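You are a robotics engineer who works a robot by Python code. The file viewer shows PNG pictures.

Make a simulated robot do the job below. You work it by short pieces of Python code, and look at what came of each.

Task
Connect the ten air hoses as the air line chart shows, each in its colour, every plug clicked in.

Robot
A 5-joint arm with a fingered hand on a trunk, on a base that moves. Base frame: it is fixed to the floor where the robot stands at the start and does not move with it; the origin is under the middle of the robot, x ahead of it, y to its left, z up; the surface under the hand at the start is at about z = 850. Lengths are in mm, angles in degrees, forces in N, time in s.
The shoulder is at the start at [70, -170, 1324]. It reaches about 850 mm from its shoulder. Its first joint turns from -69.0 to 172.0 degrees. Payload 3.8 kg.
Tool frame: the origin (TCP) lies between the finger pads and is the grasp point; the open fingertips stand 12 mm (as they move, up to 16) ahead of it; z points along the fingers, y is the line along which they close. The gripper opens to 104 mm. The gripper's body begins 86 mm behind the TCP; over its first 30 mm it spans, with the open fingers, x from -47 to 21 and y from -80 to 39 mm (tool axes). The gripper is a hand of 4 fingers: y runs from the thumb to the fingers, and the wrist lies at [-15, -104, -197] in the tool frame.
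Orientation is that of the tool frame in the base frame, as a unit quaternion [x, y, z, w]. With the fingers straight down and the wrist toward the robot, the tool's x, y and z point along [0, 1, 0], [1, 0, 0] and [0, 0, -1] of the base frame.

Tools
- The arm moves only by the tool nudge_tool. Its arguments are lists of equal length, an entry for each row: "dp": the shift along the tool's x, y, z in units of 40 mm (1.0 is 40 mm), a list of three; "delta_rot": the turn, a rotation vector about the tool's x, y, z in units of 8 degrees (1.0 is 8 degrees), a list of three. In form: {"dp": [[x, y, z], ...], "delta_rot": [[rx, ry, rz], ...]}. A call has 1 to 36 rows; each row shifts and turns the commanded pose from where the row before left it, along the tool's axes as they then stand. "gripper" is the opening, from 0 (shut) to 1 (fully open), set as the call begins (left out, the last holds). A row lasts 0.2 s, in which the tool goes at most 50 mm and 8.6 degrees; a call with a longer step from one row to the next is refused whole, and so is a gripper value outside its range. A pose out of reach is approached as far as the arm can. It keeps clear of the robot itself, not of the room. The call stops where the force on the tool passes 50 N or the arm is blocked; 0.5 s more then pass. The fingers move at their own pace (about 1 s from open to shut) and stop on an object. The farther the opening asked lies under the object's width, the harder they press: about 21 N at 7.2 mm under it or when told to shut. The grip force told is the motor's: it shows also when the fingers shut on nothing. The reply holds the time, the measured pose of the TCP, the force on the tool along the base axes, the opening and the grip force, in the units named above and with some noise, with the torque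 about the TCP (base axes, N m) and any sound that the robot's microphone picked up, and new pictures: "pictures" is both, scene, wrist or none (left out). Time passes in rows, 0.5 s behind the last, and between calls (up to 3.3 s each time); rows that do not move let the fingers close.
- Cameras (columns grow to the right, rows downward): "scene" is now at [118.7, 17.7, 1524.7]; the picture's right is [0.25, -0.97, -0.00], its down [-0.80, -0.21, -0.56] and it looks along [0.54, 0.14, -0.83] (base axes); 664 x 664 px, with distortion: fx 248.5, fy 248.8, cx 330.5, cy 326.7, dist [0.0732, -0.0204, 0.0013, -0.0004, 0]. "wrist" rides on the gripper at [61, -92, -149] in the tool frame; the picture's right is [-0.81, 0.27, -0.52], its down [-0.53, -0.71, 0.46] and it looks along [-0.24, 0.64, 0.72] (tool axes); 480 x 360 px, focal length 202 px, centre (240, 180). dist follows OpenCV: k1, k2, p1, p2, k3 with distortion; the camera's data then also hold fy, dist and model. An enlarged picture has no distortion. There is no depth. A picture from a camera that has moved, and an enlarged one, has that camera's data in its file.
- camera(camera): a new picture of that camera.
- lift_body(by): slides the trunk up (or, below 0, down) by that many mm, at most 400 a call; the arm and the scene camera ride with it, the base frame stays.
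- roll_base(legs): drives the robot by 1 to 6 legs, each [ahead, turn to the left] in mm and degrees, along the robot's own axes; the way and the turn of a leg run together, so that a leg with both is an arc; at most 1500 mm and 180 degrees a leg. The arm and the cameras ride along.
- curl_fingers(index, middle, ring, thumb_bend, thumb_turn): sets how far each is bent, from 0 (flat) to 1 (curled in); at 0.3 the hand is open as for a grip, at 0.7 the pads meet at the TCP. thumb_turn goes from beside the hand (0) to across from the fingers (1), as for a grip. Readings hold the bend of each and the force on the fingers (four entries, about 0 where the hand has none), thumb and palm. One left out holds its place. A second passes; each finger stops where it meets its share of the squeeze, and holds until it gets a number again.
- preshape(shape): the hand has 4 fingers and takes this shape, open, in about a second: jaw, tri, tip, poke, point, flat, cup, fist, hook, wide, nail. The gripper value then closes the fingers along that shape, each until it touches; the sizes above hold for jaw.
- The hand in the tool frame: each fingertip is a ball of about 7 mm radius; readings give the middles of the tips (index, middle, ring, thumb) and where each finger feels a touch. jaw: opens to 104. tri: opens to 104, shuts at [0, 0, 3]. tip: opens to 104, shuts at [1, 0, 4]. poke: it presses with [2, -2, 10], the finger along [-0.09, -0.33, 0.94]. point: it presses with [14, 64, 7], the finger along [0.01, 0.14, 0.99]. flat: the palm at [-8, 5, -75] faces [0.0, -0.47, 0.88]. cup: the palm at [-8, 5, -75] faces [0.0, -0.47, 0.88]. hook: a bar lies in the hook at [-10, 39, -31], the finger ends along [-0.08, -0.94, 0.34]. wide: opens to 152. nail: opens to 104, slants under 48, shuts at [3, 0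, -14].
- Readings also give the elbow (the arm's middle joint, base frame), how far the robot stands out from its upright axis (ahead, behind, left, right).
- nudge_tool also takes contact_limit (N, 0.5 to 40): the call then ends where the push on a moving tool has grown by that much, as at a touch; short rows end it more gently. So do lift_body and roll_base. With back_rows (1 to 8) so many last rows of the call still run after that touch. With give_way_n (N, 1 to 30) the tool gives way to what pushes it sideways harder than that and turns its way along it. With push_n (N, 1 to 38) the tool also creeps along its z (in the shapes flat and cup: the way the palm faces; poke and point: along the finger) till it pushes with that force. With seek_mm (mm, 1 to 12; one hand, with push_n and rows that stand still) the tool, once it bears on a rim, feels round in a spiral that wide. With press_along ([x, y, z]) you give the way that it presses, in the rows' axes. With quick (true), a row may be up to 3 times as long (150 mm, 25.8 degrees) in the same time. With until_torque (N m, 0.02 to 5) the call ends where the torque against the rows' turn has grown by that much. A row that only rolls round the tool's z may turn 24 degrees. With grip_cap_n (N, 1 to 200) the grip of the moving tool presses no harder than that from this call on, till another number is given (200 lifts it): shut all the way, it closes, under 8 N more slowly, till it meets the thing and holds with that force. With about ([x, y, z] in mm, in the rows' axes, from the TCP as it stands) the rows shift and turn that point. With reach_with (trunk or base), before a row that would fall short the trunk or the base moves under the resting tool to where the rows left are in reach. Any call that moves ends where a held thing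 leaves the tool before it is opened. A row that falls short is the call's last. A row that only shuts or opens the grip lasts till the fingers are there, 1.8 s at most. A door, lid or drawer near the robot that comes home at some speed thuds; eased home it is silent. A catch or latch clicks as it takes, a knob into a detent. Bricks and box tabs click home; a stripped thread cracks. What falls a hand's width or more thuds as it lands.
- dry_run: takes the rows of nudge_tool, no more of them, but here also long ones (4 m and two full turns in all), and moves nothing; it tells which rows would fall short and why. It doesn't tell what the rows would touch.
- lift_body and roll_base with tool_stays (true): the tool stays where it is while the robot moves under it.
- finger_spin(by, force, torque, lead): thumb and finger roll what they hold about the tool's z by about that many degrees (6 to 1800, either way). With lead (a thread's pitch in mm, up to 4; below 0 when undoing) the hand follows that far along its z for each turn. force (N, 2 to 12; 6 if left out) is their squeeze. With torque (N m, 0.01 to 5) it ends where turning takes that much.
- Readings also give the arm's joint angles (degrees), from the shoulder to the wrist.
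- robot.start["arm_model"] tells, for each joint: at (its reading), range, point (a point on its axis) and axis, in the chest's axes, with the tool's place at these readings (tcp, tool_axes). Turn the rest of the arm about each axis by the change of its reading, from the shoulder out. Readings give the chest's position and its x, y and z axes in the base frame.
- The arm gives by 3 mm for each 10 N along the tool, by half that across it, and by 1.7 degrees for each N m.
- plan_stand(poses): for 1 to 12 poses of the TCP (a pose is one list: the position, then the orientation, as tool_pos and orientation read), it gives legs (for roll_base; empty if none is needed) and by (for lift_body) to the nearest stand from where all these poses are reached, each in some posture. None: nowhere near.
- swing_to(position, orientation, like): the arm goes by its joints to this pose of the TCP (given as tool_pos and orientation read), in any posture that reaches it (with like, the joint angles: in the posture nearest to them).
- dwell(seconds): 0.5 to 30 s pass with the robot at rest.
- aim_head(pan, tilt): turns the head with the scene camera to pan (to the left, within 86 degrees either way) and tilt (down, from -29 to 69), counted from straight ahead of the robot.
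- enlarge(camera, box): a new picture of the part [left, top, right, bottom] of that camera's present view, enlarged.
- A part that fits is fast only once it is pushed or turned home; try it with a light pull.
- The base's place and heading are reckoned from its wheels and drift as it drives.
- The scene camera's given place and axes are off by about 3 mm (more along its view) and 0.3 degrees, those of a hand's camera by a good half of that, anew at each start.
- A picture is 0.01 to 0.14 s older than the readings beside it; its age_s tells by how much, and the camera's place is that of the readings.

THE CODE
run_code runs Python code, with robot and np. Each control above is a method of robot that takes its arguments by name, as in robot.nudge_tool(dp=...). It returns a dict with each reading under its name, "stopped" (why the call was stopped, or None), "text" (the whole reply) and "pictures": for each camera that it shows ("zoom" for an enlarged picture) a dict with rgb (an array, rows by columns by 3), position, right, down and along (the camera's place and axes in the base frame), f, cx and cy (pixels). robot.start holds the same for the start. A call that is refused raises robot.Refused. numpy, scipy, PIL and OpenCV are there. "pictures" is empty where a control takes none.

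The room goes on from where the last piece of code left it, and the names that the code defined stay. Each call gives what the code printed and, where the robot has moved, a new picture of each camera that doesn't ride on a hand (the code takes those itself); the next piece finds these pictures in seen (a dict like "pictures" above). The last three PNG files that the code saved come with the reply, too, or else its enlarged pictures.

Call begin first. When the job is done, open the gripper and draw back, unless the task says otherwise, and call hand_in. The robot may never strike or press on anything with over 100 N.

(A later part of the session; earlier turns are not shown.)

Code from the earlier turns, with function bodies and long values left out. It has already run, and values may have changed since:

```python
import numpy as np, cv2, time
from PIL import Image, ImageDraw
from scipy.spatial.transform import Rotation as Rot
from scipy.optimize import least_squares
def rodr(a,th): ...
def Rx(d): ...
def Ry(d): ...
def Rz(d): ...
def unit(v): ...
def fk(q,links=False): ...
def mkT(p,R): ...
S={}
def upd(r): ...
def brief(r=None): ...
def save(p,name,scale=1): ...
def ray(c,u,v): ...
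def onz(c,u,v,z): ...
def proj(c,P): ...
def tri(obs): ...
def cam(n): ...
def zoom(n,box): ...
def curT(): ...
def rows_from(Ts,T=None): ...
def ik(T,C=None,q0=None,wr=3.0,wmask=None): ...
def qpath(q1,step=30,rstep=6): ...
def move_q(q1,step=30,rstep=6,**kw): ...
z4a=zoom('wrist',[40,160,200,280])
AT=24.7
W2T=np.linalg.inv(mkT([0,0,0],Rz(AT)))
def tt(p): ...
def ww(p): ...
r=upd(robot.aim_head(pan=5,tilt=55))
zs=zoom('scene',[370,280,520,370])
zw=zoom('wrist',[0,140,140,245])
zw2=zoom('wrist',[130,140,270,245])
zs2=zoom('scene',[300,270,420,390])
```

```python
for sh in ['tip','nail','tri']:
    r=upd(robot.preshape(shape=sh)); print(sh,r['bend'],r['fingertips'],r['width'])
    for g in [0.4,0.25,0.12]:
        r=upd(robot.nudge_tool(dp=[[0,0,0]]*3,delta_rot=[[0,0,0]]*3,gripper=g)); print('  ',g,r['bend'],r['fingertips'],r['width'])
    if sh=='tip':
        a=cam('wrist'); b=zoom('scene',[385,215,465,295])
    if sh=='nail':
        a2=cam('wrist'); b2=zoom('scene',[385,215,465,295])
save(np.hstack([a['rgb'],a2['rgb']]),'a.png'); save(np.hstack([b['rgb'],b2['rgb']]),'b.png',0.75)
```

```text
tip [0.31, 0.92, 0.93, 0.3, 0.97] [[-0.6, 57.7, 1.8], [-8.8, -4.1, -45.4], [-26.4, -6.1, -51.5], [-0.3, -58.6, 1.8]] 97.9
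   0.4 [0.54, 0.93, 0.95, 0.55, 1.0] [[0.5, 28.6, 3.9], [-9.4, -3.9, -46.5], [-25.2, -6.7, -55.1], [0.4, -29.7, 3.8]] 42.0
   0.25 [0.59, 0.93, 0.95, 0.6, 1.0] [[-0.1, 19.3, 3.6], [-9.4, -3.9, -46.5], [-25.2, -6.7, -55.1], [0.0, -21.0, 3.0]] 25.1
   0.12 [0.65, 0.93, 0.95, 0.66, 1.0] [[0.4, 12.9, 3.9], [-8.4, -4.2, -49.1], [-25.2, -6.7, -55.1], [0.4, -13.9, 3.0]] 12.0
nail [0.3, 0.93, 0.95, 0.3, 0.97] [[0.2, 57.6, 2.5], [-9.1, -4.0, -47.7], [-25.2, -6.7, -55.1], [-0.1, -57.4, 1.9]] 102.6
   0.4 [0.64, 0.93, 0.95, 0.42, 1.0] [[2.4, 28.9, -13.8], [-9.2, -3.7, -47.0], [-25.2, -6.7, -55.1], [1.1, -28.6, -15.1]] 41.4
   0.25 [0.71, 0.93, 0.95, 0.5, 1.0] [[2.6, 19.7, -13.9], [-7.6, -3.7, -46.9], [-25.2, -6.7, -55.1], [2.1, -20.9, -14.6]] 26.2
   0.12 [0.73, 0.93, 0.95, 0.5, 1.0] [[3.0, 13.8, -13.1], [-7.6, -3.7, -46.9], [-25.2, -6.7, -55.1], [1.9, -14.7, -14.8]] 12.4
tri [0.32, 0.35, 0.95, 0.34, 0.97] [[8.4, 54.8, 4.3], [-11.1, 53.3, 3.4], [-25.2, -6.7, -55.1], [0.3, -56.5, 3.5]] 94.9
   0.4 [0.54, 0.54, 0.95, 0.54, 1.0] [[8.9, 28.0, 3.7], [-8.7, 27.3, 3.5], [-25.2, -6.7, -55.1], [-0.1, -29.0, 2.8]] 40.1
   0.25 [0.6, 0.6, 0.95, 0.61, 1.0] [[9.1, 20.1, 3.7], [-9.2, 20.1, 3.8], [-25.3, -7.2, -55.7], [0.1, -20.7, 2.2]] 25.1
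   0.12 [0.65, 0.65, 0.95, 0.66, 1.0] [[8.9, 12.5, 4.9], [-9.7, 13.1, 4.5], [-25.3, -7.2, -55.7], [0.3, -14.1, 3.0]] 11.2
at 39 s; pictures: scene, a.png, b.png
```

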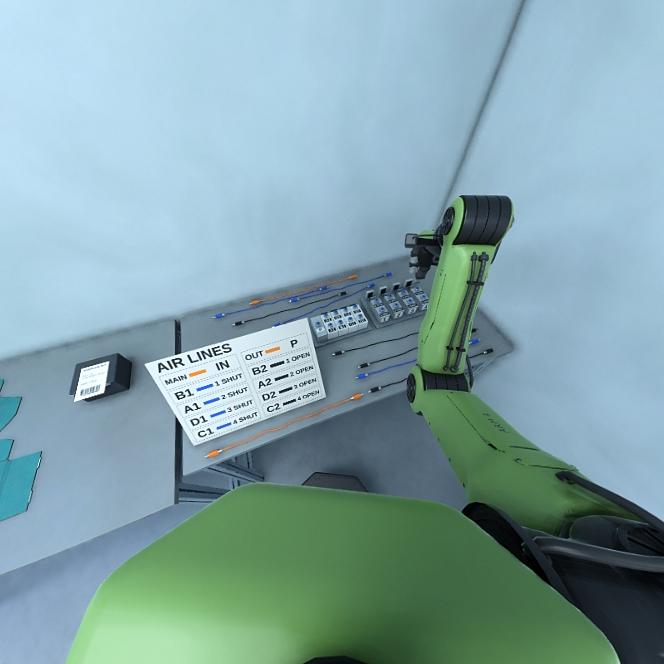

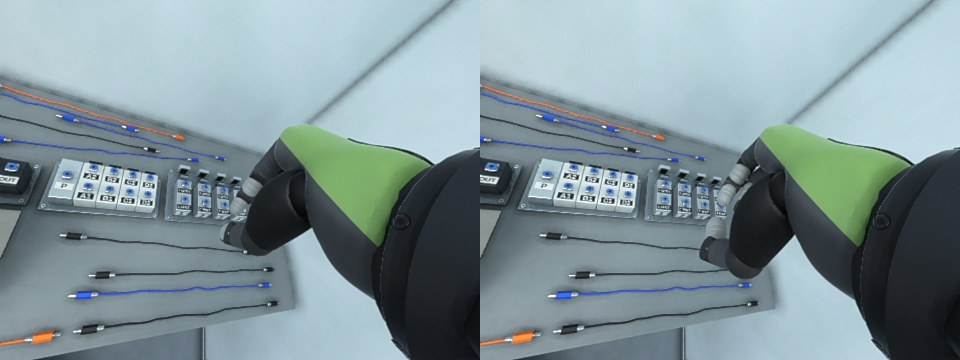

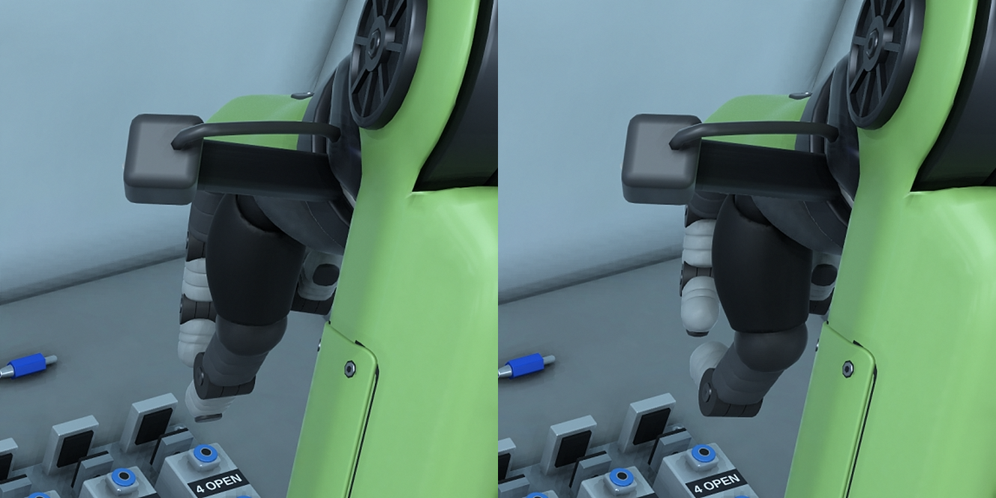

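```python
r=upd(robot.preshape(shape='tip'))
r=upd(robot.nudge_tool(dp=[[0,0,0]]*3,delta_rot=[[0,0,0]]*3,gripper=0.25))
r=upd(robot.lift_body(by=-160)); brief()
t=time.time()
a=zoom('wrist',[40,105,120,165]); b=zoom('wrist',[30,185,110,245]); c=zoom('wrist',[40,262,120,322]); d=cam('wrist')
print(time.time()-t)
save(np.vstack([np.hstack([a['rgb'],b['rgb']]),np.hstack([c['rgb'],d['rgb']])]),'a.png')
for i in range(6):
    r=robot.dwell(seconds=0.5); print(r['tool_pos'],r['orientation'],r['chest position'],r['robot x, y, heading'],r['joint angles'],r['force'])
```

```text
t 44.1 p [577.7, -157.0, 1115.3] q [  39.5    0.1  111.4 -114.     0. ] F [-0.1, 0.8, -0.3] w 25.0 ff 0.1 base [0.2, -1.3, -0.1] cz 1323.4 stop None
2.286065101623535
[577.6, -157.3, 1115.3] [0.708, 0.706, -0.001, 0.001] [0.3, 0.3, 1323.4] [0.2, -1.3, -0.1] [39.5, 0.2, 0.0, 111.5, 0.0, -114.0, 0.0] [0.2, 0.0, -0.5]
[577.7, -157.3, 1115.1] [0.708, 0.706, -0.001, 0.001] [0.4, 0.2, 1323.4] [0.2, -1.3, -0.1] [39.5, 0.2, 0.0, 111.5, 0.0, -114.0, 0.0] [0.1, 0.2, 0.3]
[577.7, -157.3, 1115.1] [0.708, 0.706, -0.001, 0.001] [0.4, 0.2, 1323.4] [0.2, -1.3, -0.1] [39.5, 0.2, 0.0, 111.5, 0.0, -114.0, 0.0] [0.3, -0.1, -0.8]
[577.7, -157.3, 1115.0] [0.708, 0.706, -0.001, 0.001] [0.4, 0.2, 1323.4] [0.2, -1.3, -0.1] [39.5, 0.2, 0.0, 111.5, 0.0, -114.0, 0.0] [-0.9, 0.5, 1.0]
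[577.7, -157.3, 1115.0] [0.708, 0.706, -0.001, 0.001] [0.4, 0.2, 1323.4] [0.2, -1.3, -0.1] [39.5, 0.2, 0.0, 111.5, 0.0, -114.0, 0.0] [-0.5, 0.4, 0.6]
[577.7, -157.3, 1115.0] [0.708, 0.706, -0.001, 0.001] [0.4, 0.2, 1323.4] [0.2, -1.3, -0.1] [39.5, 0.2, 0.0, 111.5, 0.0, -114.0, 0.0] [0.1, 0.7, 0.2]
at 47 s; pictures: scene, a.png
```

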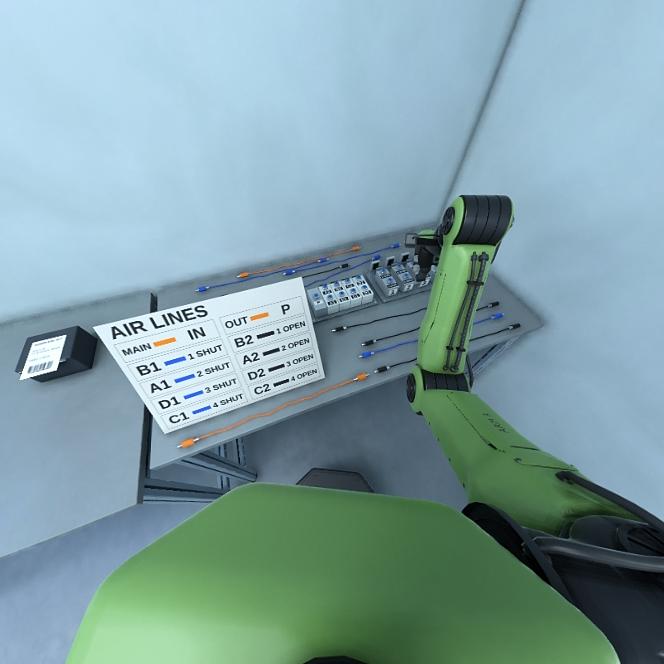

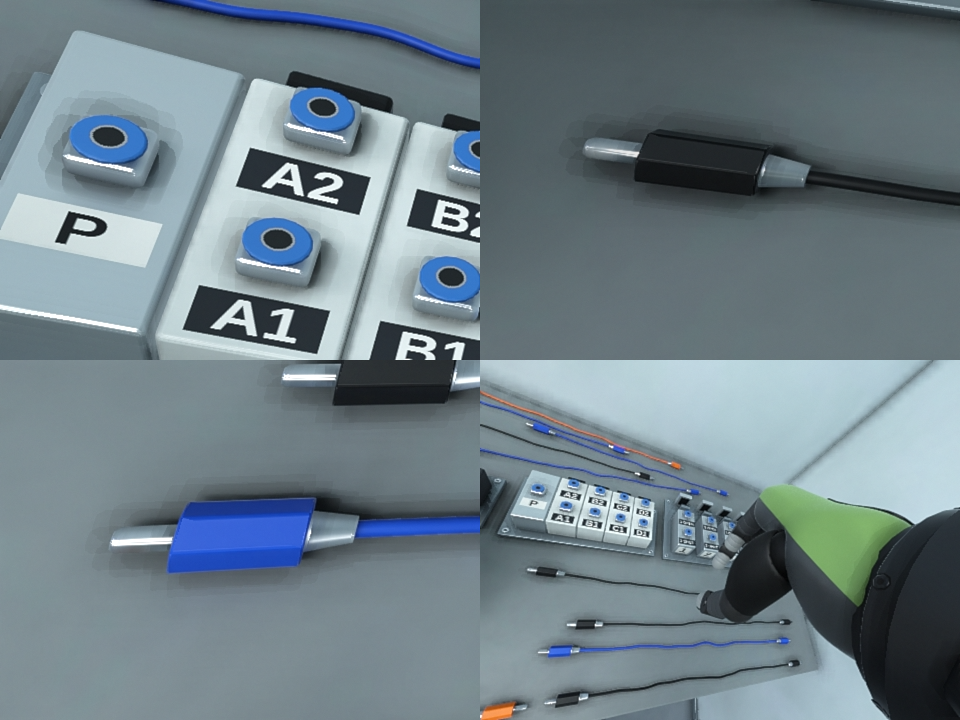

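```python
lib3 = r'''
from scipy import ndimage as ndi
AT=24.7
def tt(p): return Rz(-AT)@np.array(p,float)
def ww(p): return Rz(AT)@np.array(p,float)
def rings(c,minarea=60):
    a=cv2.GaussianBlur(c['rgb'].astype(np.float32),(0,0),0.8); R,G,B=a[...,0],a[...,1],a[...,2]
    bl=(B-R)/(B+R+20)
    m=(bl>0.27)&(B>80)&((G-R)>0.25*(B-R))
    lab,n=ndi.label(m); out=[]
    for i,sl in enumerate(ndi.find_objects(lab)):
        mm=lab[sl]==i+1
        if mm.sum()<minarea: continue
        if sl[0].start==0 or sl[1].start==0 or sl[0].stop==m.shape[0] or sl[1].stop==m.shape[1]: continue
        f=ndi.binary_fill_holes(mm); h=f&~mm
        hl,hn=ndi.label(h)
        if hn==0: continue
        k=np.argmax(ndi.sum(h,hl,range(1,hn+1)))+1; h=hl==k
        ra=h.sum()/f.sum()
        if not 0.08<ra<0.45: continue
        g=a[sl].mean(2); hd=ndi.binary_dilation(h,iterations=1)
        lo=np.percentile(g[h],10); hi=np.median(g[mm])
        if hi-lo<25: continue
        w=np.clip(((hi+lo)/2+8-g)/16,0,1)*hd
        if w.sum()<3: continue
        yy,xx=np.mgrid[sl]; u=(w*xx).sum()/w.sum(); v=(w*yy).sum()/w.sum()
        uo,vo=xx[f].mean(),yy[f].mean()
        if np.hypot(u-uo,v-vo)>0.18*np.sqrt(f.sum()): continue
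        out.append((u+.5,v+.5,f.sum(),w.sum(),uo+.5,vo+.5))
    return np.array(out).reshape(-1,6)
def zoomat(n,uv,k):
    W,H=(480,360) if n=='wrist' else (664,664)
    w=W/k; h=H/k
    l=np.clip(uv[0]-w/2,0,W-w); t=np.clip(uv[1]-h/2,0,H-h)
    return zoom(n,[round(l),round(t),round(l)+round(w),round(t)+round(h)])
def mark(c,pts,col=(255,0,0),r=4,img=None,sc=1):
    im=np.ascontiguousarray(c['rgb'].copy() if img is None else img)
    for p in np.array(pts).reshape(-1,2):
        if np.all(np.abs(p)<5000): cv2.drawMarker(im,(int(round(p[0]*sc-.5)),int(round(p[1]*sc-.5))),col,cv2.MARKER_CROSS,2*r,1)
    return im
'''
open('lib3.py','w').write(lib3); exec(lib3)
PT={'MAIN':(660,65),'IN':(657,-22),'OUT':(657,-99),'P':(660,-185)}
for i,k in enumerate('ABCD'):
    PT[k+'1']=(639,-227-40*i); PT[k+'2']=(685,-227-40*i)
for i in range(4):
    PT['%dS'%(i+1)]=(638,-447-60*i); PT['%dO'%(i+1)]=(685,-447-60*i)
PW={k:ww([v[0],v[1],916]) for k,v in PT.items()}
a=zoom('wrist',[30,100,190,220]); ra=rings(a); print(ra)
b=zoom('scene',[305,240,415,350]); rb=rings(b); print(rb)
save(mark(a,proj(a,list(PW.values())),(255,255,0),img=mark(a,ra[:,:2])),'a.png',1.5)
save(mark(b,proj(b,list(PW.values())),(255,255,0),img=mark(b,rb[:,:2])),'b.png')
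```

```text
[[191.    67.71 569.    70.55 191.09  68.48]
 [ 83.84  82.26 738.    96.12  83.93  83.63]
 [271.11  89.13 488.    56.9  270.88  89.86]
 [343.02 108.21 421.    46.94 342.55 108.84]
 [407.83 125.46 364.    40.02 407.35 126.11]
 [168.51 133.82 647.    86.46 168.42 135.  ]
 [255.34 152.7  545.    68.53 254.93 154.  ]
 [332.5  169.5  472.    55.13 331.89 170.82]
 [401.78 184.59 397.    47.58 401.06 185.88]]
[[568.93 155.2  466.    51.33 568.24 156.61]
 [474.89 180.43 486.    56.15 474.33 181.72]
 [610.96 209.65 485.    56.99 610.36 211.48]
 [325.88 220.3  483.    59.29 325.37 221.92]
 [514.72 236.44 506.    59.93 514.26 238.19]
 [258.97 238.13 495.    61.61 258.66 239.76]
 [190.86 256.42 509.    60.54 190.71 257.96]
 [121.4  274.92 524.    65.19 121.33 276.6 ]
 [361.84 278.79 509.    65.26 361.5  280.76]
 [293.04 297.81 517.    66.12 292.85 299.78]
 [223.15 317.14 532.    68.54 222.95 319.15]
 [ 66.79 330.07 567.    69.94  66.94 331.84]
 [151.67 336.98 553.    71.14 151.54 338.99]]
at 47 s; pictures: a.png, b.png
```

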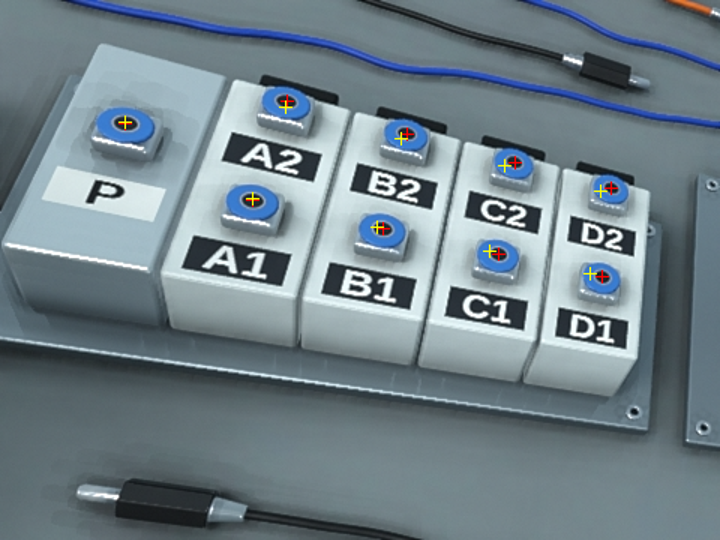

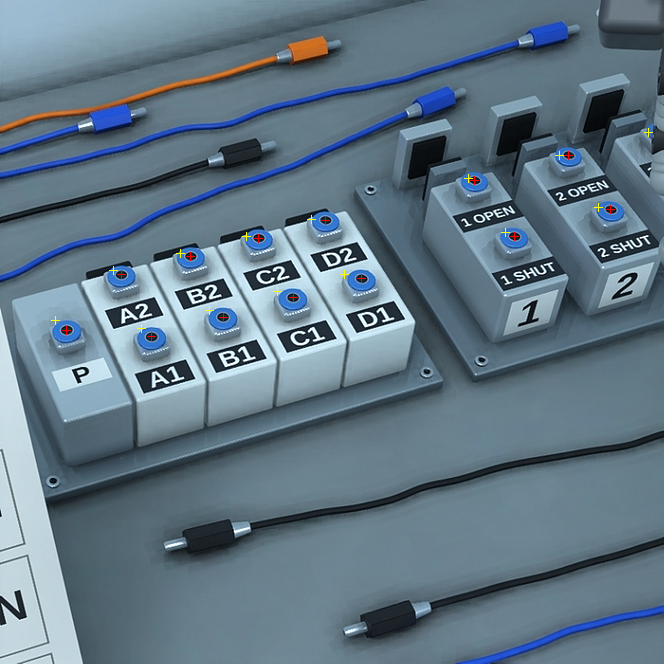

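```python
# nominal wrist camera in tool frame
upd(robot.dwell(seconds=0.5)); w=cam('wrist')
Rc=np.array([w['right'],w['down'],w['along']]).T
TC=np.linalg.inv(curT())@mkT(w['position'],Rc); print(TC)
def wcam(T):
    M=T@TC; return dict(position=M[:3,3],right=M[:3,0],down=M[:3,1],along=M[:3,2],f=202.1,cx=240,cy=180)
HM=np.array([(212,260),(215,200),(245,160),(278,120),(310,116),(430,155),(480,135),(480,360),(410,360),(370,300),(305,240),(262,265)],np.float32)
def visible(c,P):
    d=(P-c['position'])@c['along']
    if d<50: return False
    uv=proj(c,P)
    return 15<uv[0]<465 and 15<uv[1]<345 and cv2.pointPolygonTest(HM,(float(uv[0]),float(uv[1])),False)<0
rng=np.random.default_rng(0); cands=[]
for i in range(30000):
    q=np.array([rng.uniform(20,85),rng.uniform(-8,20),rng.uniform(30,125),rng.uniform(-113,-50),rng.uniform(-110,80)])
    T,L=fk(q,True); T=S['C']@T; p=tt(T[:3,3])
    if not(430<p[0]<780 and -680<p[1]<-280 and 1010<p[2]<1200): continue
    c=wcam(T)
    if c['position'][2]<1050: continue
    n=sum(visible(c,P) for k,P in PW.items() if k not in('MAIN','IN','OUT'))
    if n>=11: cands.append((q,n,p,c['position']))
print(len(cands))
Qc=np.array([c[0] for c in cands]); sel=[0]
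for i in range(11):
    D=np.min([np.linalg.norm((Qc-Qc[j])*[1,2,.5,1,.6],axis=1) for j in sel],0); sel.append(int(np.argmax(D)))
sel=sorted(sel,key=lambda j:-Qc[j][4])
for j in sel: print(cands[j][:3],tt(cands[j][3]))
Ts=qpath(Qc[sel[0]]); dp,dr=rows_from(Ts[1:],Ts[0]); print(len(dp)); print(robot.dry_run(dp=dp,delta_rot=dr)['text'])
```

```text
[[  -0.81   -0.53   -0.24   61.11]
 [   0.27   -0.71    0.64  -92.47]
 [  -0.52    0.46    0.72 -151.37]
 [   0.      0.      0.      1.  ]]
2138
(array([ 83.53,   8.63,  30.17, -95.41,  79.28]), np.int64(14), array([ 587.67, -533.05, 1194.89])) [ 590.07 -537.49 1382.44]
(array([ 21.84,  -5.19,  97.11, -62.43,  77.86]), np.int64(11), array([ 574.26, -359.77, 1020.11])) [ 464.17 -331.29 1169.34]
(array([  39.34,   -5.42,   86.27, -112.95,   77.55]), np.int64(14), array([ 519.3 , -324.1 , 1011.83])) [ 534.25 -348.46 1197.25]
(array([ 23.64,  15.34, 120.44, -94.19,  66.67]), np.int64(12), array([ 433.77, -468.45, 1098.66])) [ 375.33 -378.27 1252.45]
(array([ 74.82,  -7.1 ,  34.25, -62.21,   7.6 ]), np.int64(11), array([ 715.5 , -391.17, 1155.08])) [ 625.68 -305.51 1295.77]
(array([ 30.86,   3.08, 116.47, -77.63,  -0.12]), np.int64(11), array([ 508.52, -430.79, 1160.06])) [ 394.22 -301.9  1234.38]
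(array([  77.64,   13.87,   45.62, -104.23,  -23.85]), np.int64(12), array([ 480.41, -578.57, 1193.5 ])) [ 472.12 -481.18 1353.64]
(array([  55.87,   -7.  ,   85.4 , -112.06,  -40.19]), 11, array([ 536.03, -369.77, 1151.48])) [ 448.11 -288.66 1296.01]
(array([ 26.76,  -7.75,  99.8 , -53.69, -76.51]), np.int64(14), array([ 578.08, -414.58, 1092.16])) [ 416.96 -318.47 1094.3 ]
(array([  76.81,   -6.53,   30.54,  -82.27, -103.87]), 17, array([ 651.17, -437.33, 1128.94])) [ 525.07 -396.67 1261.77]
(array([  24.9 ,   -6.54,  124.37, -105.96, -107.93]), 12, array([ 441.02, -380.15, 1092.28])) [ 281.63 -327.58 1176.12]
(array([  45.27,    7.3 ,   76.58,  -78.35, -108.36]), np.int64(11), array([ 541.69, -570.27, 1075.01])) [ 398.67 -482.29 1158.69]
16
every row is in reach
fingertips at the last pose, as now bent (base frame): [[761.0, -253.0, 1181.0], [736.0, -262.0, 1231.0], [718.0, -265.0, 1234.0], [753.0, -220.0, 1202.0]]
at 48 s; pictures: scene
```

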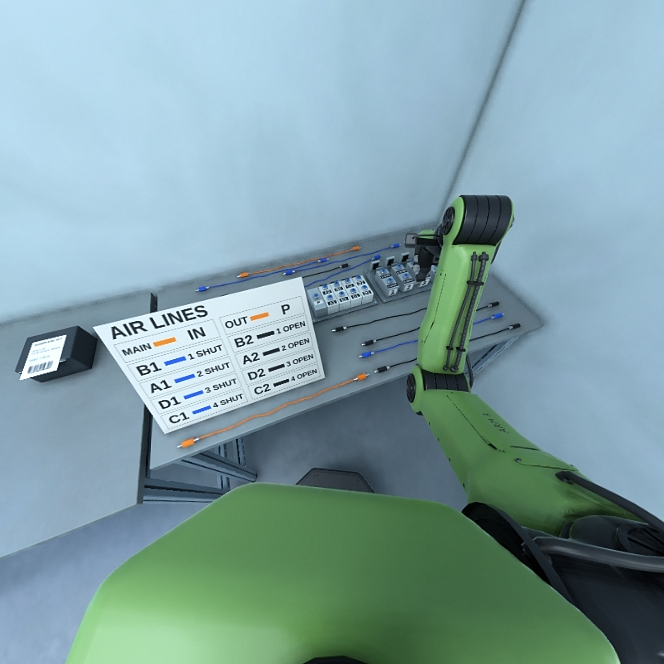

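```python
lib4 = r'''
ENV=dict(tz=857,wall_u=945,wall_v=-870,front=335)
def sd_box(P,lo,hi):
    lo=np.array(lo,float);hi=np.array(hi,float)
    q=np.abs(P-(lo+hi)/2)-(hi-lo)/2
    return np.linalg.norm(np.maximum(q,0),axis=-1)+np.minimum(q.max(-1),0)
CHB=np.array([385.,862]); CHT=np.array([556.,1106]); CHV=[-132,290]
def sd_chart(P):
    e=CHT-CHB; L=np.linalg.norm(e); e=e/L; n=np.array([e[1],-e[0]])
    d=P[:,[0,2]]-CHB
    Q=np.c_[d@e,P[:,1],d@n]
    return np.minimum(sd_box(Q,[0,CHV[0],-3],[L,CHV[1],10]),sd_box(P,[385,CHV[0],850],[595,CHV[1],870]))
def sd_all(P):
    return dict(table=sd_box(P,[ENV['front'],-900,800],[1000,2500,ENV['tz']]),blocks=np.minimum(sd_box(P,[610,-665,850],[705,95,917]),sd_box(P,[700,-665,850],[760,-420,917])),chart=sd_chart(P),wall=np.minimum(ENV['wall_u']-P[:,0],P[:,1]-ENV['wall_v']))
# hand spheres in the tool frame (tip shape, nearly shut)
HS=np.array([[0,35,-15,11],[3,48,-35,12],[5,40,-60,14],[0,-33,-12,11],[0,-48,-35,14],[0,-52,-60,19],[0,-50,-85,22],
 [-12,22,-32,11],[-30,22,-36,11],[-32,35,-55,14],[-12,38,-55,14],[-28,10,-85,22],[2,10,-85,22],[-13,-25,-105,36],[-14,-55,-135,38],[-15,-80,-165,40],[61,-98,-160,24],[35,-98,-165,18]],float)
def body_pts(q,C):
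    T,L=fk(q,True); T=C@T; L=[C[:3,:3]@l+C[:3,3] for l in L]
    sh,el,wr=L[1],L[2],L[3]
    pts=[np.r_[sh+(el-sh)*s,62] for s in np.linspace(0.2,1,6)]+[np.r_[el+(wr-el)*s,50] for s in np.linspace(.15,1,7)]
    H=np.c_[HS[:,:3]@T[:3,:3].T+T[:3,3],HS[:,3]]
    return np.array(pts),H,T
def clear(q,C=None):
    C=S['C'] if C is None else C
    A,H,T=body_pts(q,C); out={}
    for nm,B in (('arm',A),('hand',H)):
        P=B[:,:3]@W2T[:3,:3].T+W2T[:3,3]
        for k,v in sd_all(P).items(): out[nm+'-'+k]=float((v-B[:,3]).min())
    return out
def minclear(qs,C=None):
    cs=[clear(q,C) for q in qs]
    return {k:round(min(c[k] for c in cs)) for k in cs[0] if min(c[k] for c in cs)<120}
def qline(q0,q1,n=15): return [q0+(np.array(q1)-q0)*s for s in np.linspace(0,1,n)]
'''
open('lib4.py','w').write(lib4); exec(lib4)
qq=[S['q']]+[Qc[j] for j in sel]
for a,b in zip(qq,qq[1:]): print(minclear(qline(a,b)))
```

```text
{}
{'hand-blocks': 95}
{'hand-blocks': 82}
{'hand-blocks': 116}
{}
{}
{}
{}
{}
{}
{}
{}
at 48 s; pictures: none, as the robot has not moved
```

```python
def wrist_shots(names,PWx=None,k=3):
    PWx=PW if PWx is None else PWx
    c=wcam(curT()); todo={n:proj(c,PWx[n]) for n in names if visible(c,PWx[n])}
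    shots=[]
    while todo:
        n0=min(todo,key=lambda n:todo[n][0]); 
        grp=[n for n in todo if todo[n][0]-todo[n0][0]<480/k-36 and abs(todo[n][1]-todo[n0][1])<(360/k-36)/1.3]
        U=np.array([todo[n] for n in grp]); ctr=(U.min(0)+U.max(0))/2
        shots.append(zoomat('wrist',ctr,k))
        for n in grp: del todo[n]
    return shots
def match(c,PWx,tol=14):
    R=rings(c); out=[]
    for x in R:
        o,d=ray(c,x[0],x[1])
        ds={n:np.linalg.norm(np.cross(P-o,d)) for n,P in PWx.items()}
        n=min(ds,key=ds.get)
        if ds[n]<tol: out.append((n,x[0],x[1]))
    return out
CAL=[]
names=[k for k in PW if k not in('MAIN','IN')]
for j in sel:
    r=move_q(Qc[j]); r=upd(robot.dwell(seconds=0.6))
    sh=wrist_shots(names)
    ms=[match(c,PW) for c in sh]
    CAL.append(dict(r=r,sh=sh,ms=ms))
    print(Qc[j],S['q'],r['chest position'],r['stopped'],r['force'],[len(m) for m in ms], (S['C']@fk(S['q']))[:3,3]-S['p'])
```

```text
[ 83.53   8.63  30.17 -95.41  79.28] [ 83.6   8.6  29.9 -95.3  79.2] [0.5, 0.2, 1323.4] None [-0.4, 0.0, 0.7] [8, 6, 4] [0.84 1.13 1.44]
[ 21.84  -5.19  97.11 -62.43  77.86] [ 22.2  -5.1  96.8 -62.5  78.1] [0.7, -1.1, 1322.4] None [0.3, -0.2, -1.0] [6, 4, 6] [-0.32 -0.88 -1.28]
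[  39.34   -5.42   86.27 -112.95   77.55] [  38.9   -5.5   86.7 -112.7   77.5] [0.6, -1.0, 1322.4] None [-1.0, -0.3, 0.8] [2, 7, 6, 5] [-0.89 -0.72 -0.27]
[ 23.64  15.34 120.44 -94.19  66.67] [ 24.   15.3 120.4 -94.6  66.4] [0.1, -1.4, 1322.8] None [0.2, -0.3, 0.4] [6, 7] [ 0.49 -1.27  0.38]
[ 74.82  -7.1   34.25 -62.21   7.6 ] [ 74.4  -7.2  34.9 -62.6   7.7] [0.2, -1.4, 1322.8] None [-0.9, -0.1, 0.4] [4, 8] [ 0.65 -0.71 -0.22]
[ 30.86   3.08 116.47 -77.63  -0.12] [ 31.    3.1 116.2 -77.3  -0.3] [0.3, -1.3, 1322.8] None [-0.4, 0.1, 0.8] [6, 8] [-0.95 -0.95  0.22]
[  77.64   13.87   45.62 -104.23  -23.85] [  77.2   13.9   46.6 -104.6  -23.8] [0.1, -1.4, 1322.8] None [0.2, -0.7, 0.1] [7, 8] [ 0.22 -2.5   0.18]
[  55.87   -7.     85.4  -112.06  -40.19] [  56.1   -7.1   85.1 -112.2  -39.7] [0.2, -1.5, 1322.8] None [0.5, -0.1, -1.4] [5, 10, 4] [0.91 0.1  0.46]
[ 26.76  -7.75  99.8  -53.69 -76.51] [ 26.8  -7.6  99.7 -53.6 -76.5] [0.1, -1.4, 1322.8] None [-0.4, 1.1, 0.2] [4, 3, 5, 5] [ 0.47 -2.08 -0.7 ]
[  76.81   -6.53   30.54  -82.27 -103.87] [  76.5   -6.5   31.3  -82.6 -104.3] [0.2, -1.3, 1322.8] None [0.1, 0.6, -0.3] [7, 8, 8] [ 0.53 -0.8   0.59]
[  24.9    -6.54  124.37 -105.96 -107.93] [  25.1   -6.5  124.3 -106.2 -107.7] [-0.3, -0.3, 1323.6] None [0.4, 0.3, 0.6] [2, 7, 3] [-0.77  1.35  1.49]
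[  45.27    7.3    76.58  -78.35 -108.36] [  45.1    7.2   76.7  -78.2 -108.4] [0.0, 1.3, 1323.5] None [0.6, -0.2, 0.0] [7, 6, 5] [-0.07  0.7   0.68]
at 88 s; pictures: scene, 126_zoom.png, 127_zoom.png, 128_zoom.png
```

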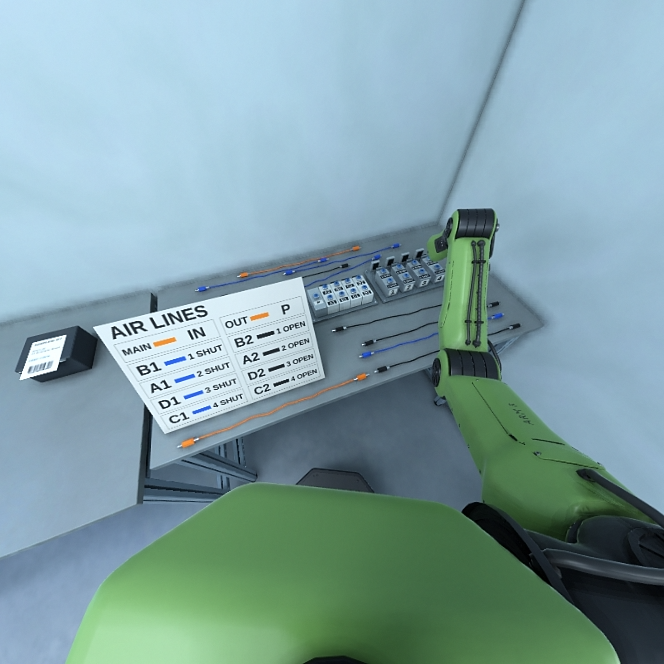

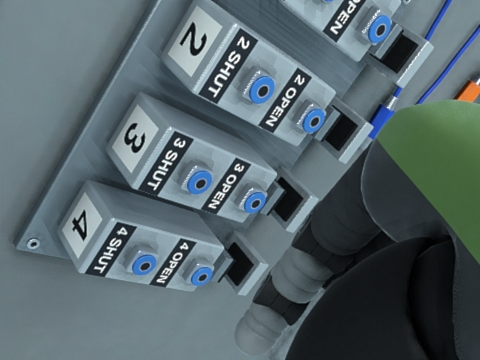

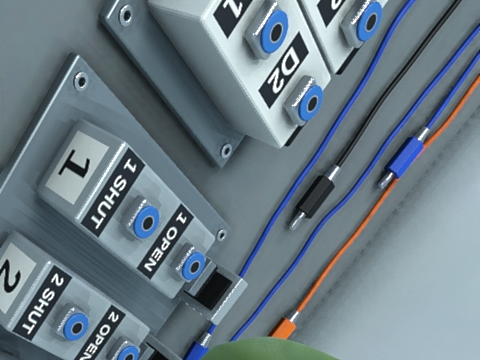

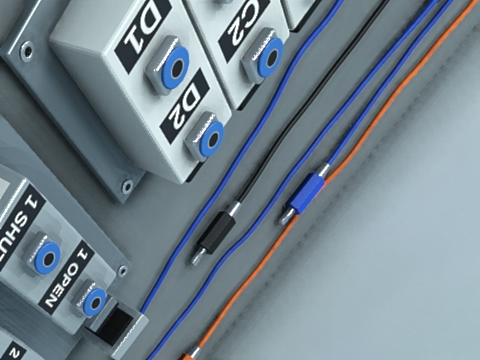

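```python
def corr(c,x):
    c=dict(c); Rc=np.array([c['right'],c['down'],c['along']]).T
    U,_,Vt=np.linalg.svd(Rc); Rc=U@Vt
    c['position']=np.array(c['position'])+Rc@x[:3]
    Rn=Rc@Rot.from_rotvec(np.radians(x[3:6])).as_matrix()
    c['right'],c['down'],c['along']=Rn.T
    return c
def tiny(): Image.new('RGB',(8,8)).save('t.png')
nm=sorted({m[0] for v in CAL for ms in v['ms'] for m in ms}); print(nm)
def res(x,show=False):
    P=x[:3*len(nm)].reshape(-1,3); xc=x[3*len(nm):3*len(nm)+6]; xv=x[3*len(nm)+6:].reshape(-1,6); out=[]
    for i,v in enumerate(CAL):
        for c,ms in zip(v['sh'],v['ms']):
            if not ms: continue
            cc=corr(c,xc+xv[i])
            out.append(((proj(cc,P[[nm.index(m[0]) for m in ms]])-np.array([m[1:] for m in ms]))/0.3).ravel())
    out=np.concatenate(out)
    if show: print('rms px',out.std()*.3,np.abs(out).max()*.3)
    return np.r_[out,(xv/[.4,.4,.4,.05,.05,.05]).ravel(),xc/[3,3,3,.3,.3,.3]]
x0=np.r_[np.array([PW[n] for n in nm]).ravel(),np.zeros(6+6*len(CAL))]
s=least_squares(res,x0,loss='soft_l1'); res(s.x,True)
P=s.x[:3*len(nm)].reshape(-1,3); XW=s.x[3*len(nm):3*len(nm)+6]; print('XW',XW); print(s.x[3*len(nm)+6:].reshape(-1,6))
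for n,p in zip(nm,P): print(n,tt(p))
tiny()
```

```text
['1O', '1S', '2O', '2S', '3O', '3S', '4O', '4S', 'A1', 'A2', 'B1', 'B2', 'C1', 'C2', 'D1', 'D2', 'IN', 'OUT', 'P']
rms px 0.04457317430780861 0.13404318077061816
XW [ 1.06  0.14  2.53 -0.19  0.09  0.01]
[[ 0.01 -0.33  0.12  0.08 -0.   -0.03]
 [ 0.05  1.07  0.61 -0.04  0.02  0.04]
 [ 0.49  0.14 -0.15  0.    0.02 -0.04]
 [ 0.1  -0.1  -0.    0.04  0.01 -0.02]
 [ 0.19 -0.17 -0.34 -0.02  0.07  0.02]
 [-0.31 -0.08  0.37 -0.01 -0.01  0.07]
 [-0.49 -0.15  0.01  0.05 -0.06 -0.03]
 [ 0.04  0.07 -0.1  -0.01 -0.01  0.03]
 [-0.42  0.07  0.23 -0.04 -0.02  0.01]
 [ 0.18 -0.31 -0.5   0.03  0.   -0.02]
 [-0.41 -0.03 -0.02  0.   -0.04 -0.  ]
 [ 0.48  0.97 -0.07 -0.05  0.03 -0.01]]
1O [ 691.16 -452.43  910.73]
1S [ 641.08 -452.53  910.71]
2O [ 691.24 -515.52  910.7 ]
2S [ 641.22 -515.61  910.61]
3O [ 691.38 -578.55  910.64]
3S [ 641.28 -578.63  910.63]
4O [ 691.53 -641.66  910.55]
4S [ 641.45 -641.73  910.51]
A1 [ 640.66 -229.78  911.  ]
A2 [ 690.69 -229.7   911.06]
B1 [ 640.76 -271.79  910.86]
B2 [ 690.77 -271.73  911.01]
C1 [ 640.83 -313.86  910.9 ]
C2 [ 690.86 -313.77  910.98]
D1 [ 640.91 -355.92  910.82]
D2 [ 690.96 -355.82  910.91]
IN [656.58 -33.65 913.17]
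OUT [ 659.39 -101.81  911.28]
P [ 661.61 -187.75  911.05]
at 88 s; pictures: t.png
```

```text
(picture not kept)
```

```python
PT={'OUT':(660,-101.7,911),'P':(662,-187.7,911)}
for i,k in enumerate('ABCD'):
    PT[k+'1']=(641,-229.7-42*i,911); PT[k+'2']=(691,-229.7-42*i,911)
for i in range(4):
    PT['%dS'%(i+1)]=(641,-452.4-63*i,911); PT['%dO'%(i+1)]=(691,-452.4-63*i,911)
PT={k:np.array(v,float) for k,v in PT.items()}
ks=[k for k in PT if k in nm]
def f(x):
    return np.concatenate([Rz(x[3])@PT[k]+x[:3]-P[nm.index(k)] for k in ks])
s2=least_squares(f,[0,0,0,24.7]); print(s2.x,np.abs(s2.fun).max(), f(s2.x).reshape(-1,3)[:2])
T2W=mkT(s2.x[:3],Rz(s2.x[3])); W2T=np.linalg.inv(T2W)
PT['IN']=np.array([660,-30,911.]); PT['MAIN']=np.array([660,62,911.])
def tt(p): return W2T[:3,:3]@np.array(p,float)+W2T[:3,3]
def ww(p): return T2W[:3,:3]@np.array(p,float)+T2W[:3,3]
def PWs(): return {k:ww(v) for k,v in PT.items()}
PW=PWs()
SC=[]
for lift,pan,tilt in [(0,5,55),(0,-25,35),(0,25,65),(0,-30,65),(0,20,30),(150,-10,50),(0,20,40),(0,-35,60)]:
    if lift: upd(robot.lift_body(by=lift))
    r=upd(robot.aim_head(pan=pan,tilt=tilt)); c=r['pictures']['scene']
    for ctr in ('B1','2S'):
        z=zoomat('scene',proj(c,PW[ctr]),6); ms=match(z,{k:PW[k] for k in ks}); SC.append((z,ms))
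print([len(m) for z,m in SC])
def f(x):
    out=[]
    for i,(z,ms) in enumerate(SC):
        if ms: out.append((proj(corr(z,x[:6]+x[6+6*(i//2):12+6*(i//2)]),[PW[m[0]] for m in ms])-np.array([m[1:] for m in ms])).ravel()/0.3)
    return np.r_[np.concatenate(out),(x[6:].reshape(-1,6)/[.5,.5,.5,.03,.03,.03]).ravel()]
s3=least_squares(f,np.zeros(6+48),loss='soft_l1'); XS=s3.x[:6]; print(XS,s3.fun.std()*.3); print(s3.x[6:].reshape(-1,6))
tiny()
```

```text
[-0.1  -1.62 -0.17 24.81] 0.4475093209704255 [[ 0.05 -0.01 -0.45]
 [ 0.02 -0.09 -0.22]]
[11, 10, 12, 9, 9, 9, 12, 10, 10, 7, 13, 13, 11, 11, 13, 14]
[-1.71 -2.51 -4.01 -0.02 -0.17  0.31] 0.11711620539145988
[[-0.23 -0.21 -0.04  0.01 -0.    0.02]
 [-0.02  0.37 -0.29 -0.03  0.01  0.  ]
 [ 0.28 -0.77  0.41  0.01 -0.01  0.01]
 [-0.41  0.42 -0.31 -0.01 -0.01  0.  ]
 [ 0.4  -0.13  0.29  0.01  0.02 -0.01]
 [-0.14 -0.02  0.08  0.   -0.01 -0.  ]
 [ 0.42 -0.24  0.24  0.01  0.01 -0.  ]
 [-0.21  0.48 -0.4  -0.01 -0.01 -0.01]]
at 102 s; pictures: scene, t.png
```

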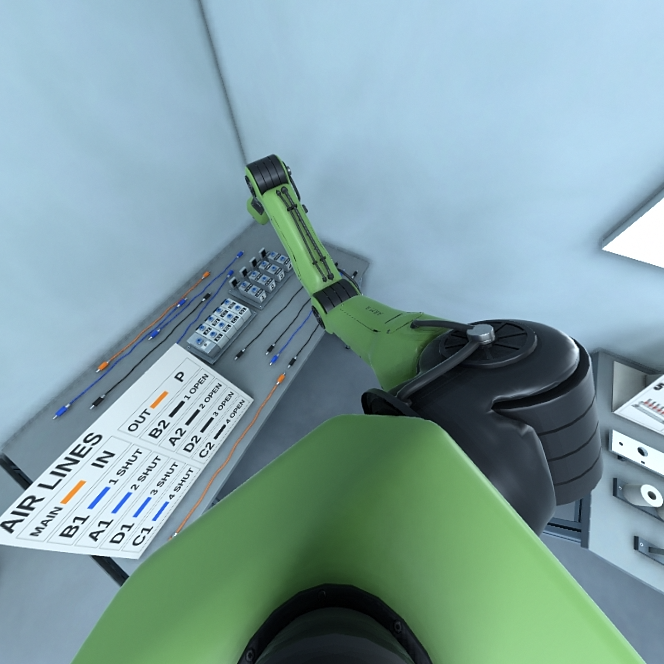

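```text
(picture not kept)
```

```python
def cam(n): return corr(robot.camera(camera=n)['pictures'][n],XW if n=='wrist' else XS)
def zoom(n,box): return corr(robot.enlarge(camera=n,box=[int(b) for b in box])['pictures']['zoom'],XW if n=='wrist' else XS)
TC0=TC.copy(); TC=TC0@mkT(XW[:3],Rot.from_rotvec(np.radians(XW[3:])).as_matrix())
q1=np.array([50,5,30,-112,-10.]); print(minclear(qline(S['q'],q1)))
T=S['C']@fk(q1); print(tt(T[:3,3]),wcam(T))
r=move_q(q1); brief()
wb=cam('wrist'); save(wb,'a.png',2)
```

```text
{}
[ 340.9  -389.49 1031.32] {'position': array([ 575.65, -149.3 , 1171.66]), 'right': array([ 0.64, -0.76, -0.1 ]), 'down': array([-0.64, -0.6 ,  0.49]), 'along': array([-0.43, -0.25, -0.87]), 'f': 202.1, 'cx': 240, 'cy': 180}
t 106.7 p [473.5, -213.5, 1029.8] q [  50.2    4.9   29.  -111.3  -10. ] F [0.7, 0.3, -0.6] w 25.0 ff 0.1 base [0.2, -1.3, -0.1] cz 1473.3 stop None
   >> joints allow a turn about the tool's z of: [0.0, 0.0]
at 107 s; pictures: scene, a.png
```

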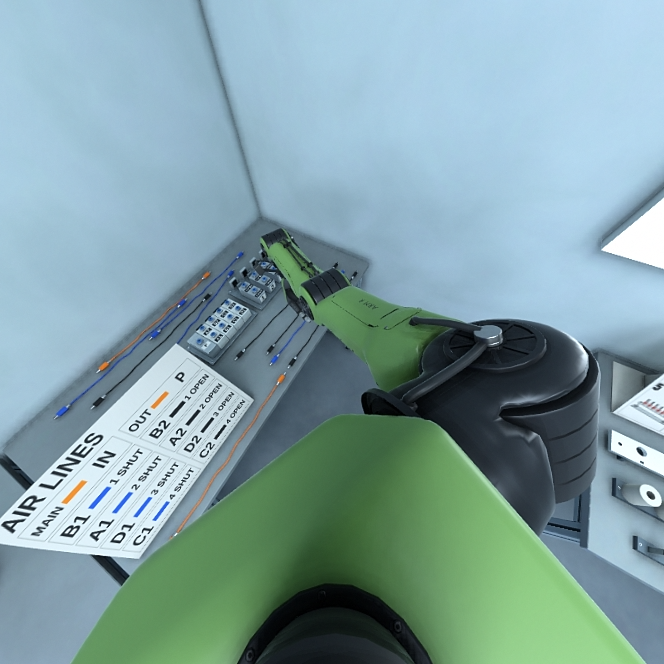

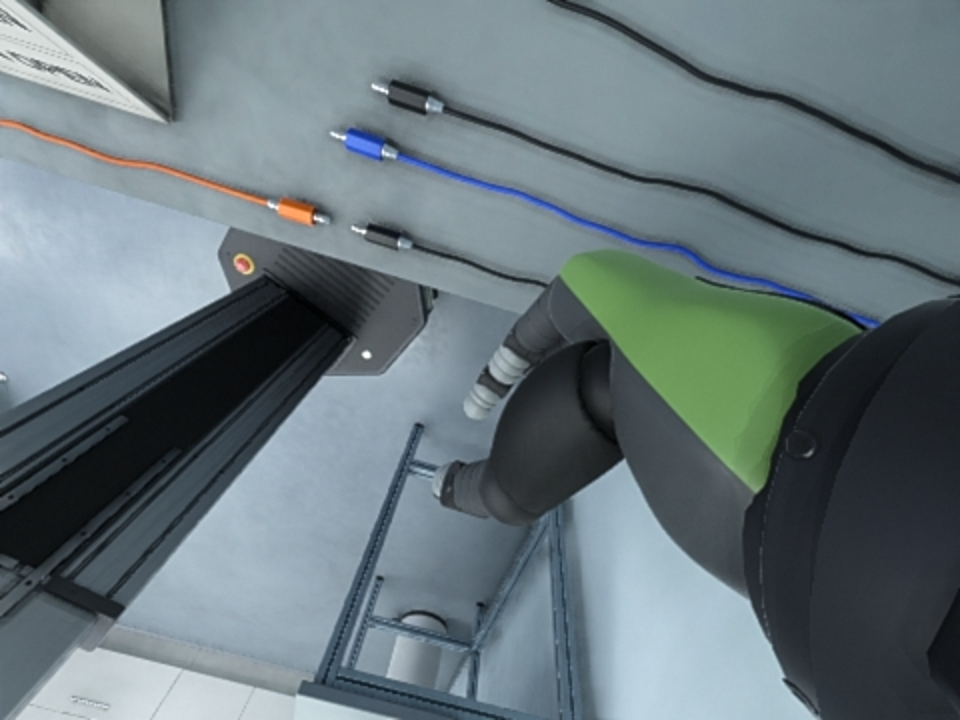

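```python
q1=np.array([45,8,30,-112,-95.]); print(minclear(qline(S['q'],q1)))
r=move_q(q1); wb2=cam('wrist'); save(wb2,'a.png',1.5)
qa=np.array([45,8,70,-90,-30.]); qb=np.array([-40,12,125,-30,0.]); qc=np.array([-45,12,70,40,0.])
for a,b in [(S['q'],qa),(qa,qb),(qb,qc)]: print(minclear(qline(a,b)))
C2=S['C'].copy(); C2[2,3]-=300; print(clear(qc,C2), tt((C2@fk(qc))[:3,3]))
```

```text
{'hand-table': 116}
{'hand-table': 117}
{'hand-table': 104}
{}
{'arm-table': 408.02580839056446, 'arm-blocks': 632.0162643760011, 'arm-chart': 445.41431663556074, 'arm-wall': 600.7563186365179, 'hand-table': 354.1869459570032, 'hand-blocks': 615.240151646081, 'hand-chart': 443.42869914257716, 'hand-wall': 558.5398929518761} [  18.04 -274.62  522.3 ]
at 110 s; pictures: scene, a.png
```

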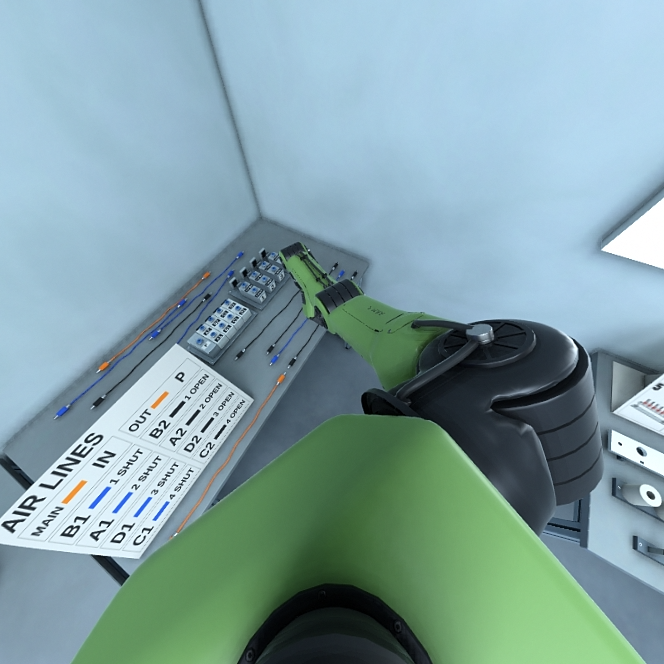

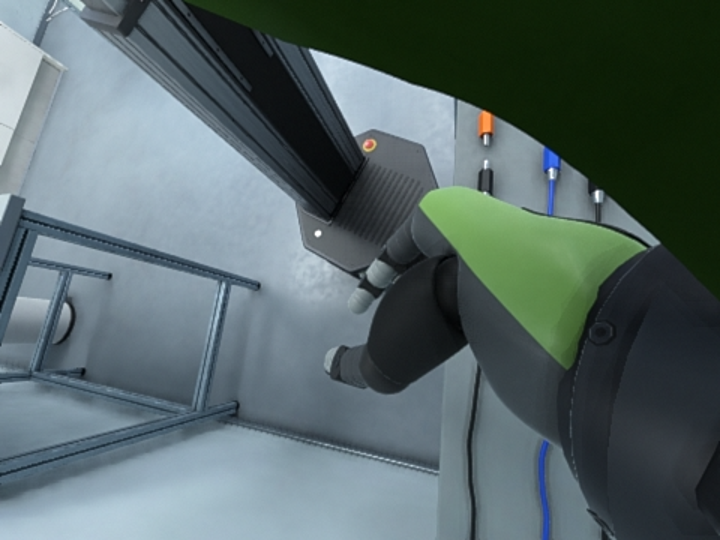

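```python
print('other table feet',tt(onz(wb2,258/1.5,287/1.5,0)),tt(onz(wb2,236/1.5,408/1.5,0)),'top corner',tt(onz(wb2,22/1.5,197/1.5,850)))
print('wall foot',tt(onz(wb2,436/1.5,468/1.5,0)))
print('base',[tri([(wb,a[0]/2,a[1]/2),(wb2,b[0]/1.5,b[1]/1.5)]) for a,b in [((244,265),(369,145)),((367,354),(318,233)),((384,374),(304,248))]])
r=move_q(qa); r=move_q(qb); brief()
r=upd(robot.aim_head(pan=5,tilt=52)); sc=corr(r['pictures']['scene'],XS)
def ortho(shots,ur,vr,z,res=1.0,grid=50):
    us=np.arange(ur[1],ur[0],-res); vs=np.arange(vr[1],vr[0],-res)
    U,V=np.meshgrid(us,vs,indexing='ij'); P=np.stack([U,V,np.full_like(U,z)],-1)@T2W[:3,:3].T+T2W[:3,3]
    out=np.zeros(U.shape+(3,),np.uint8); best=np.zeros(U.shape)
    for c in shots:
        uv=proj(c,P.reshape(-1,3)).reshape(U.shape+(2,)).astype(np.float32); H,W=c['rgb'].shape[:2]
        dep=(P-c['position'])@c['along']
        m=np.minimum(np.minimum(uv[...,0],W-uv[...,0]),np.minimum(uv[...,1],H-uv[...,1]))*(dep>0)
        im=cv2.remap(c['rgb'],uv[...,0]-.5,uv[...,1]-.5,cv2.INTER_LINEAR)
        k=m>best; out[k]=im[k]; best[k]=m[k]
    if grid:
        for u in np.arange(np.ceil(ur[0]/grid)*grid,ur[1],grid):
            y=int((ur[1]-u)/res); cv2.line(out,(0,y),(8,y),(255,255,0),1); cv2.putText(out,'%d'%u,(9,y+4),0,0.35,(255,255,0),1)
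        for v in np.arange(np.ceil(vr[0]/grid)*grid,vr[1],grid):
            x=int((vr[1]-v)/res); cv2.line(out,(x,0),(x,8),(255,255,0),1); cv2.putText(out,'%d'%v,(x-14,20),0,0.35,(255,255,0),1)
    return out
sh=[zoomat('scene',proj(sc,ww([u,v,857])),4) for u in (450,800) for v in (150,-150,-450,-720)]
save(ortho(sh,(300,1000),(-900,350),862),'a.png')
```

```text
other table feet [-544.78 -303.12    0.17] [-547.98 -826.33    0.17] top corner [-475.27 -268.11  850.17]
wall foot [ 284.16 -870.37    0.17]
base [(array([-65.28, 176.  , 267.9 ]), array([0.74, 0.74])), (array([ -68.87, -181.6 ,  260.22]), array([0.35, 0.35])), (array([ -89.28, -250.67,  258.64]), array([0.28, 0.28]))]
t 117.4 p [315.3, -203.5, 984.6] q [-40.   12.4 124.6 -29.4   0.3] F [-0.2, 0.6, -0.5] w 25.0 ff 0.0 base [0.2, -1.3, -0.1] cz 1473.3 stop None
   >> joints allow a turn about the tool's z of: [0.0, 0.0]
at 119 s; pictures: scene, a.png
```

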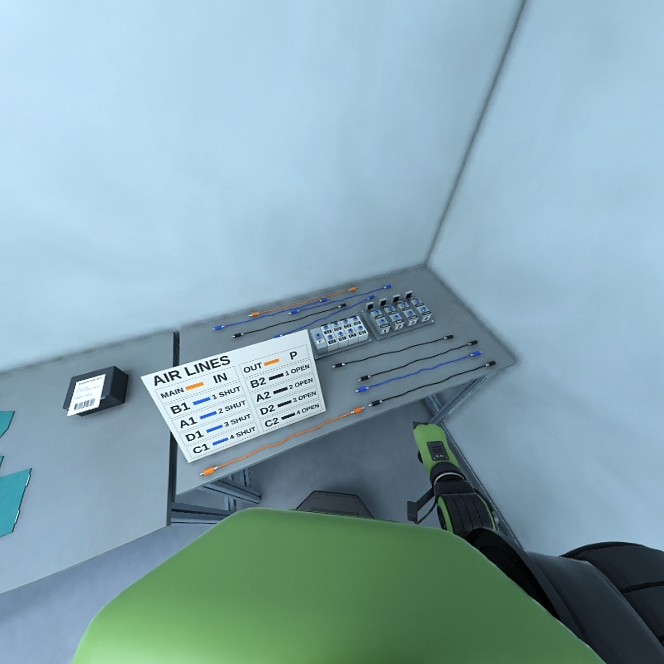

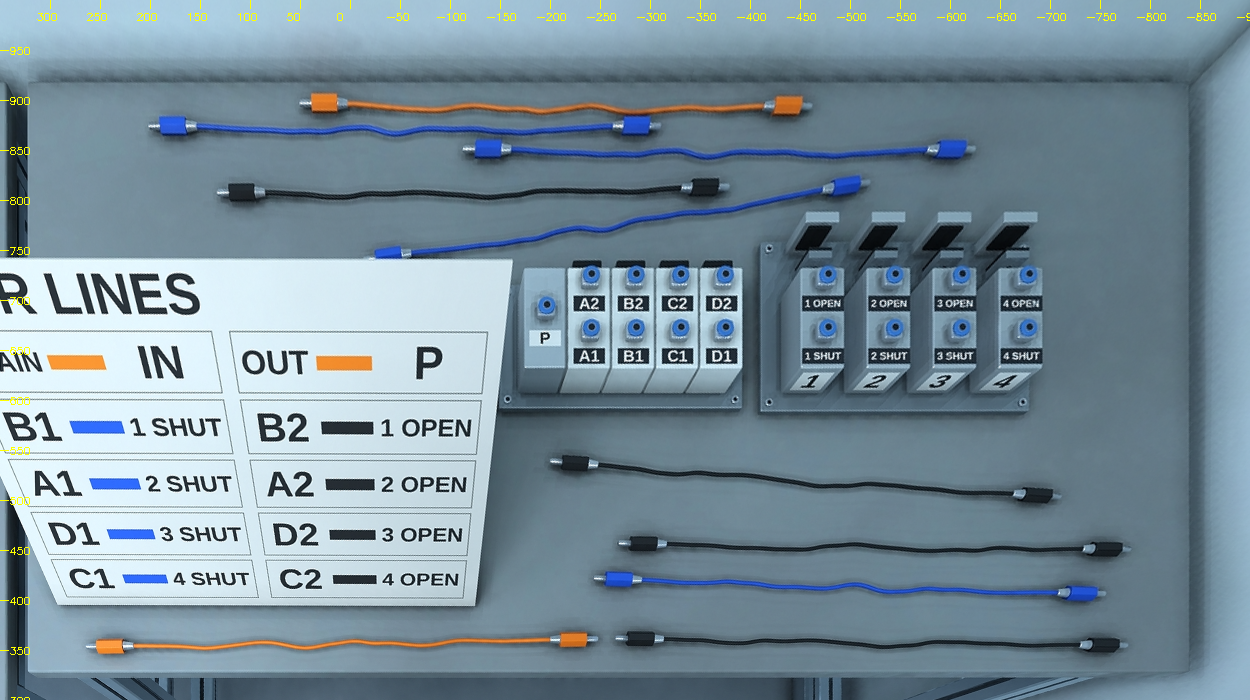

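```python
ENV.update(front=328,wall_u=945,wall_v=-868)
qc=np.array([-45,12,85,40,0.])
r=move_q(qc); brief()
r=upd(robot.lift_body(by=-250)); brief()
wu=cam('wrist'); save(wu,'a.png',2)
r=upd(robot.aim_head(pan=10,tilt=40)); su=corr(r['pictures']['scene'],XS)
print(tt(wu['position']))
```

```text
t 120.6 p [223.7, -216.7, 905.1] q [-44.8  11.9  84.6  40.4  -0.4] F [0.4, 0.4, -0.5] w 25.0 ff 0.0 base [0.2, -1.3, -0.1] cz 1473.3 stop None
   >> joints allow a turn about the tool's z of: [0.0, 0.0]
t 124.0 p [224.3, -216.7, 654.5] q [-44.6  11.8  84.4  40.4  -0.4] F [0.5, 0.4, 0.3] w 25.0 ff 0.1 base [0.2, -1.3, -0.1] cz 1224.4 stop None
[ -26.72 -178.5   694.24]
at 125 s; pictures: scene, a.png
```

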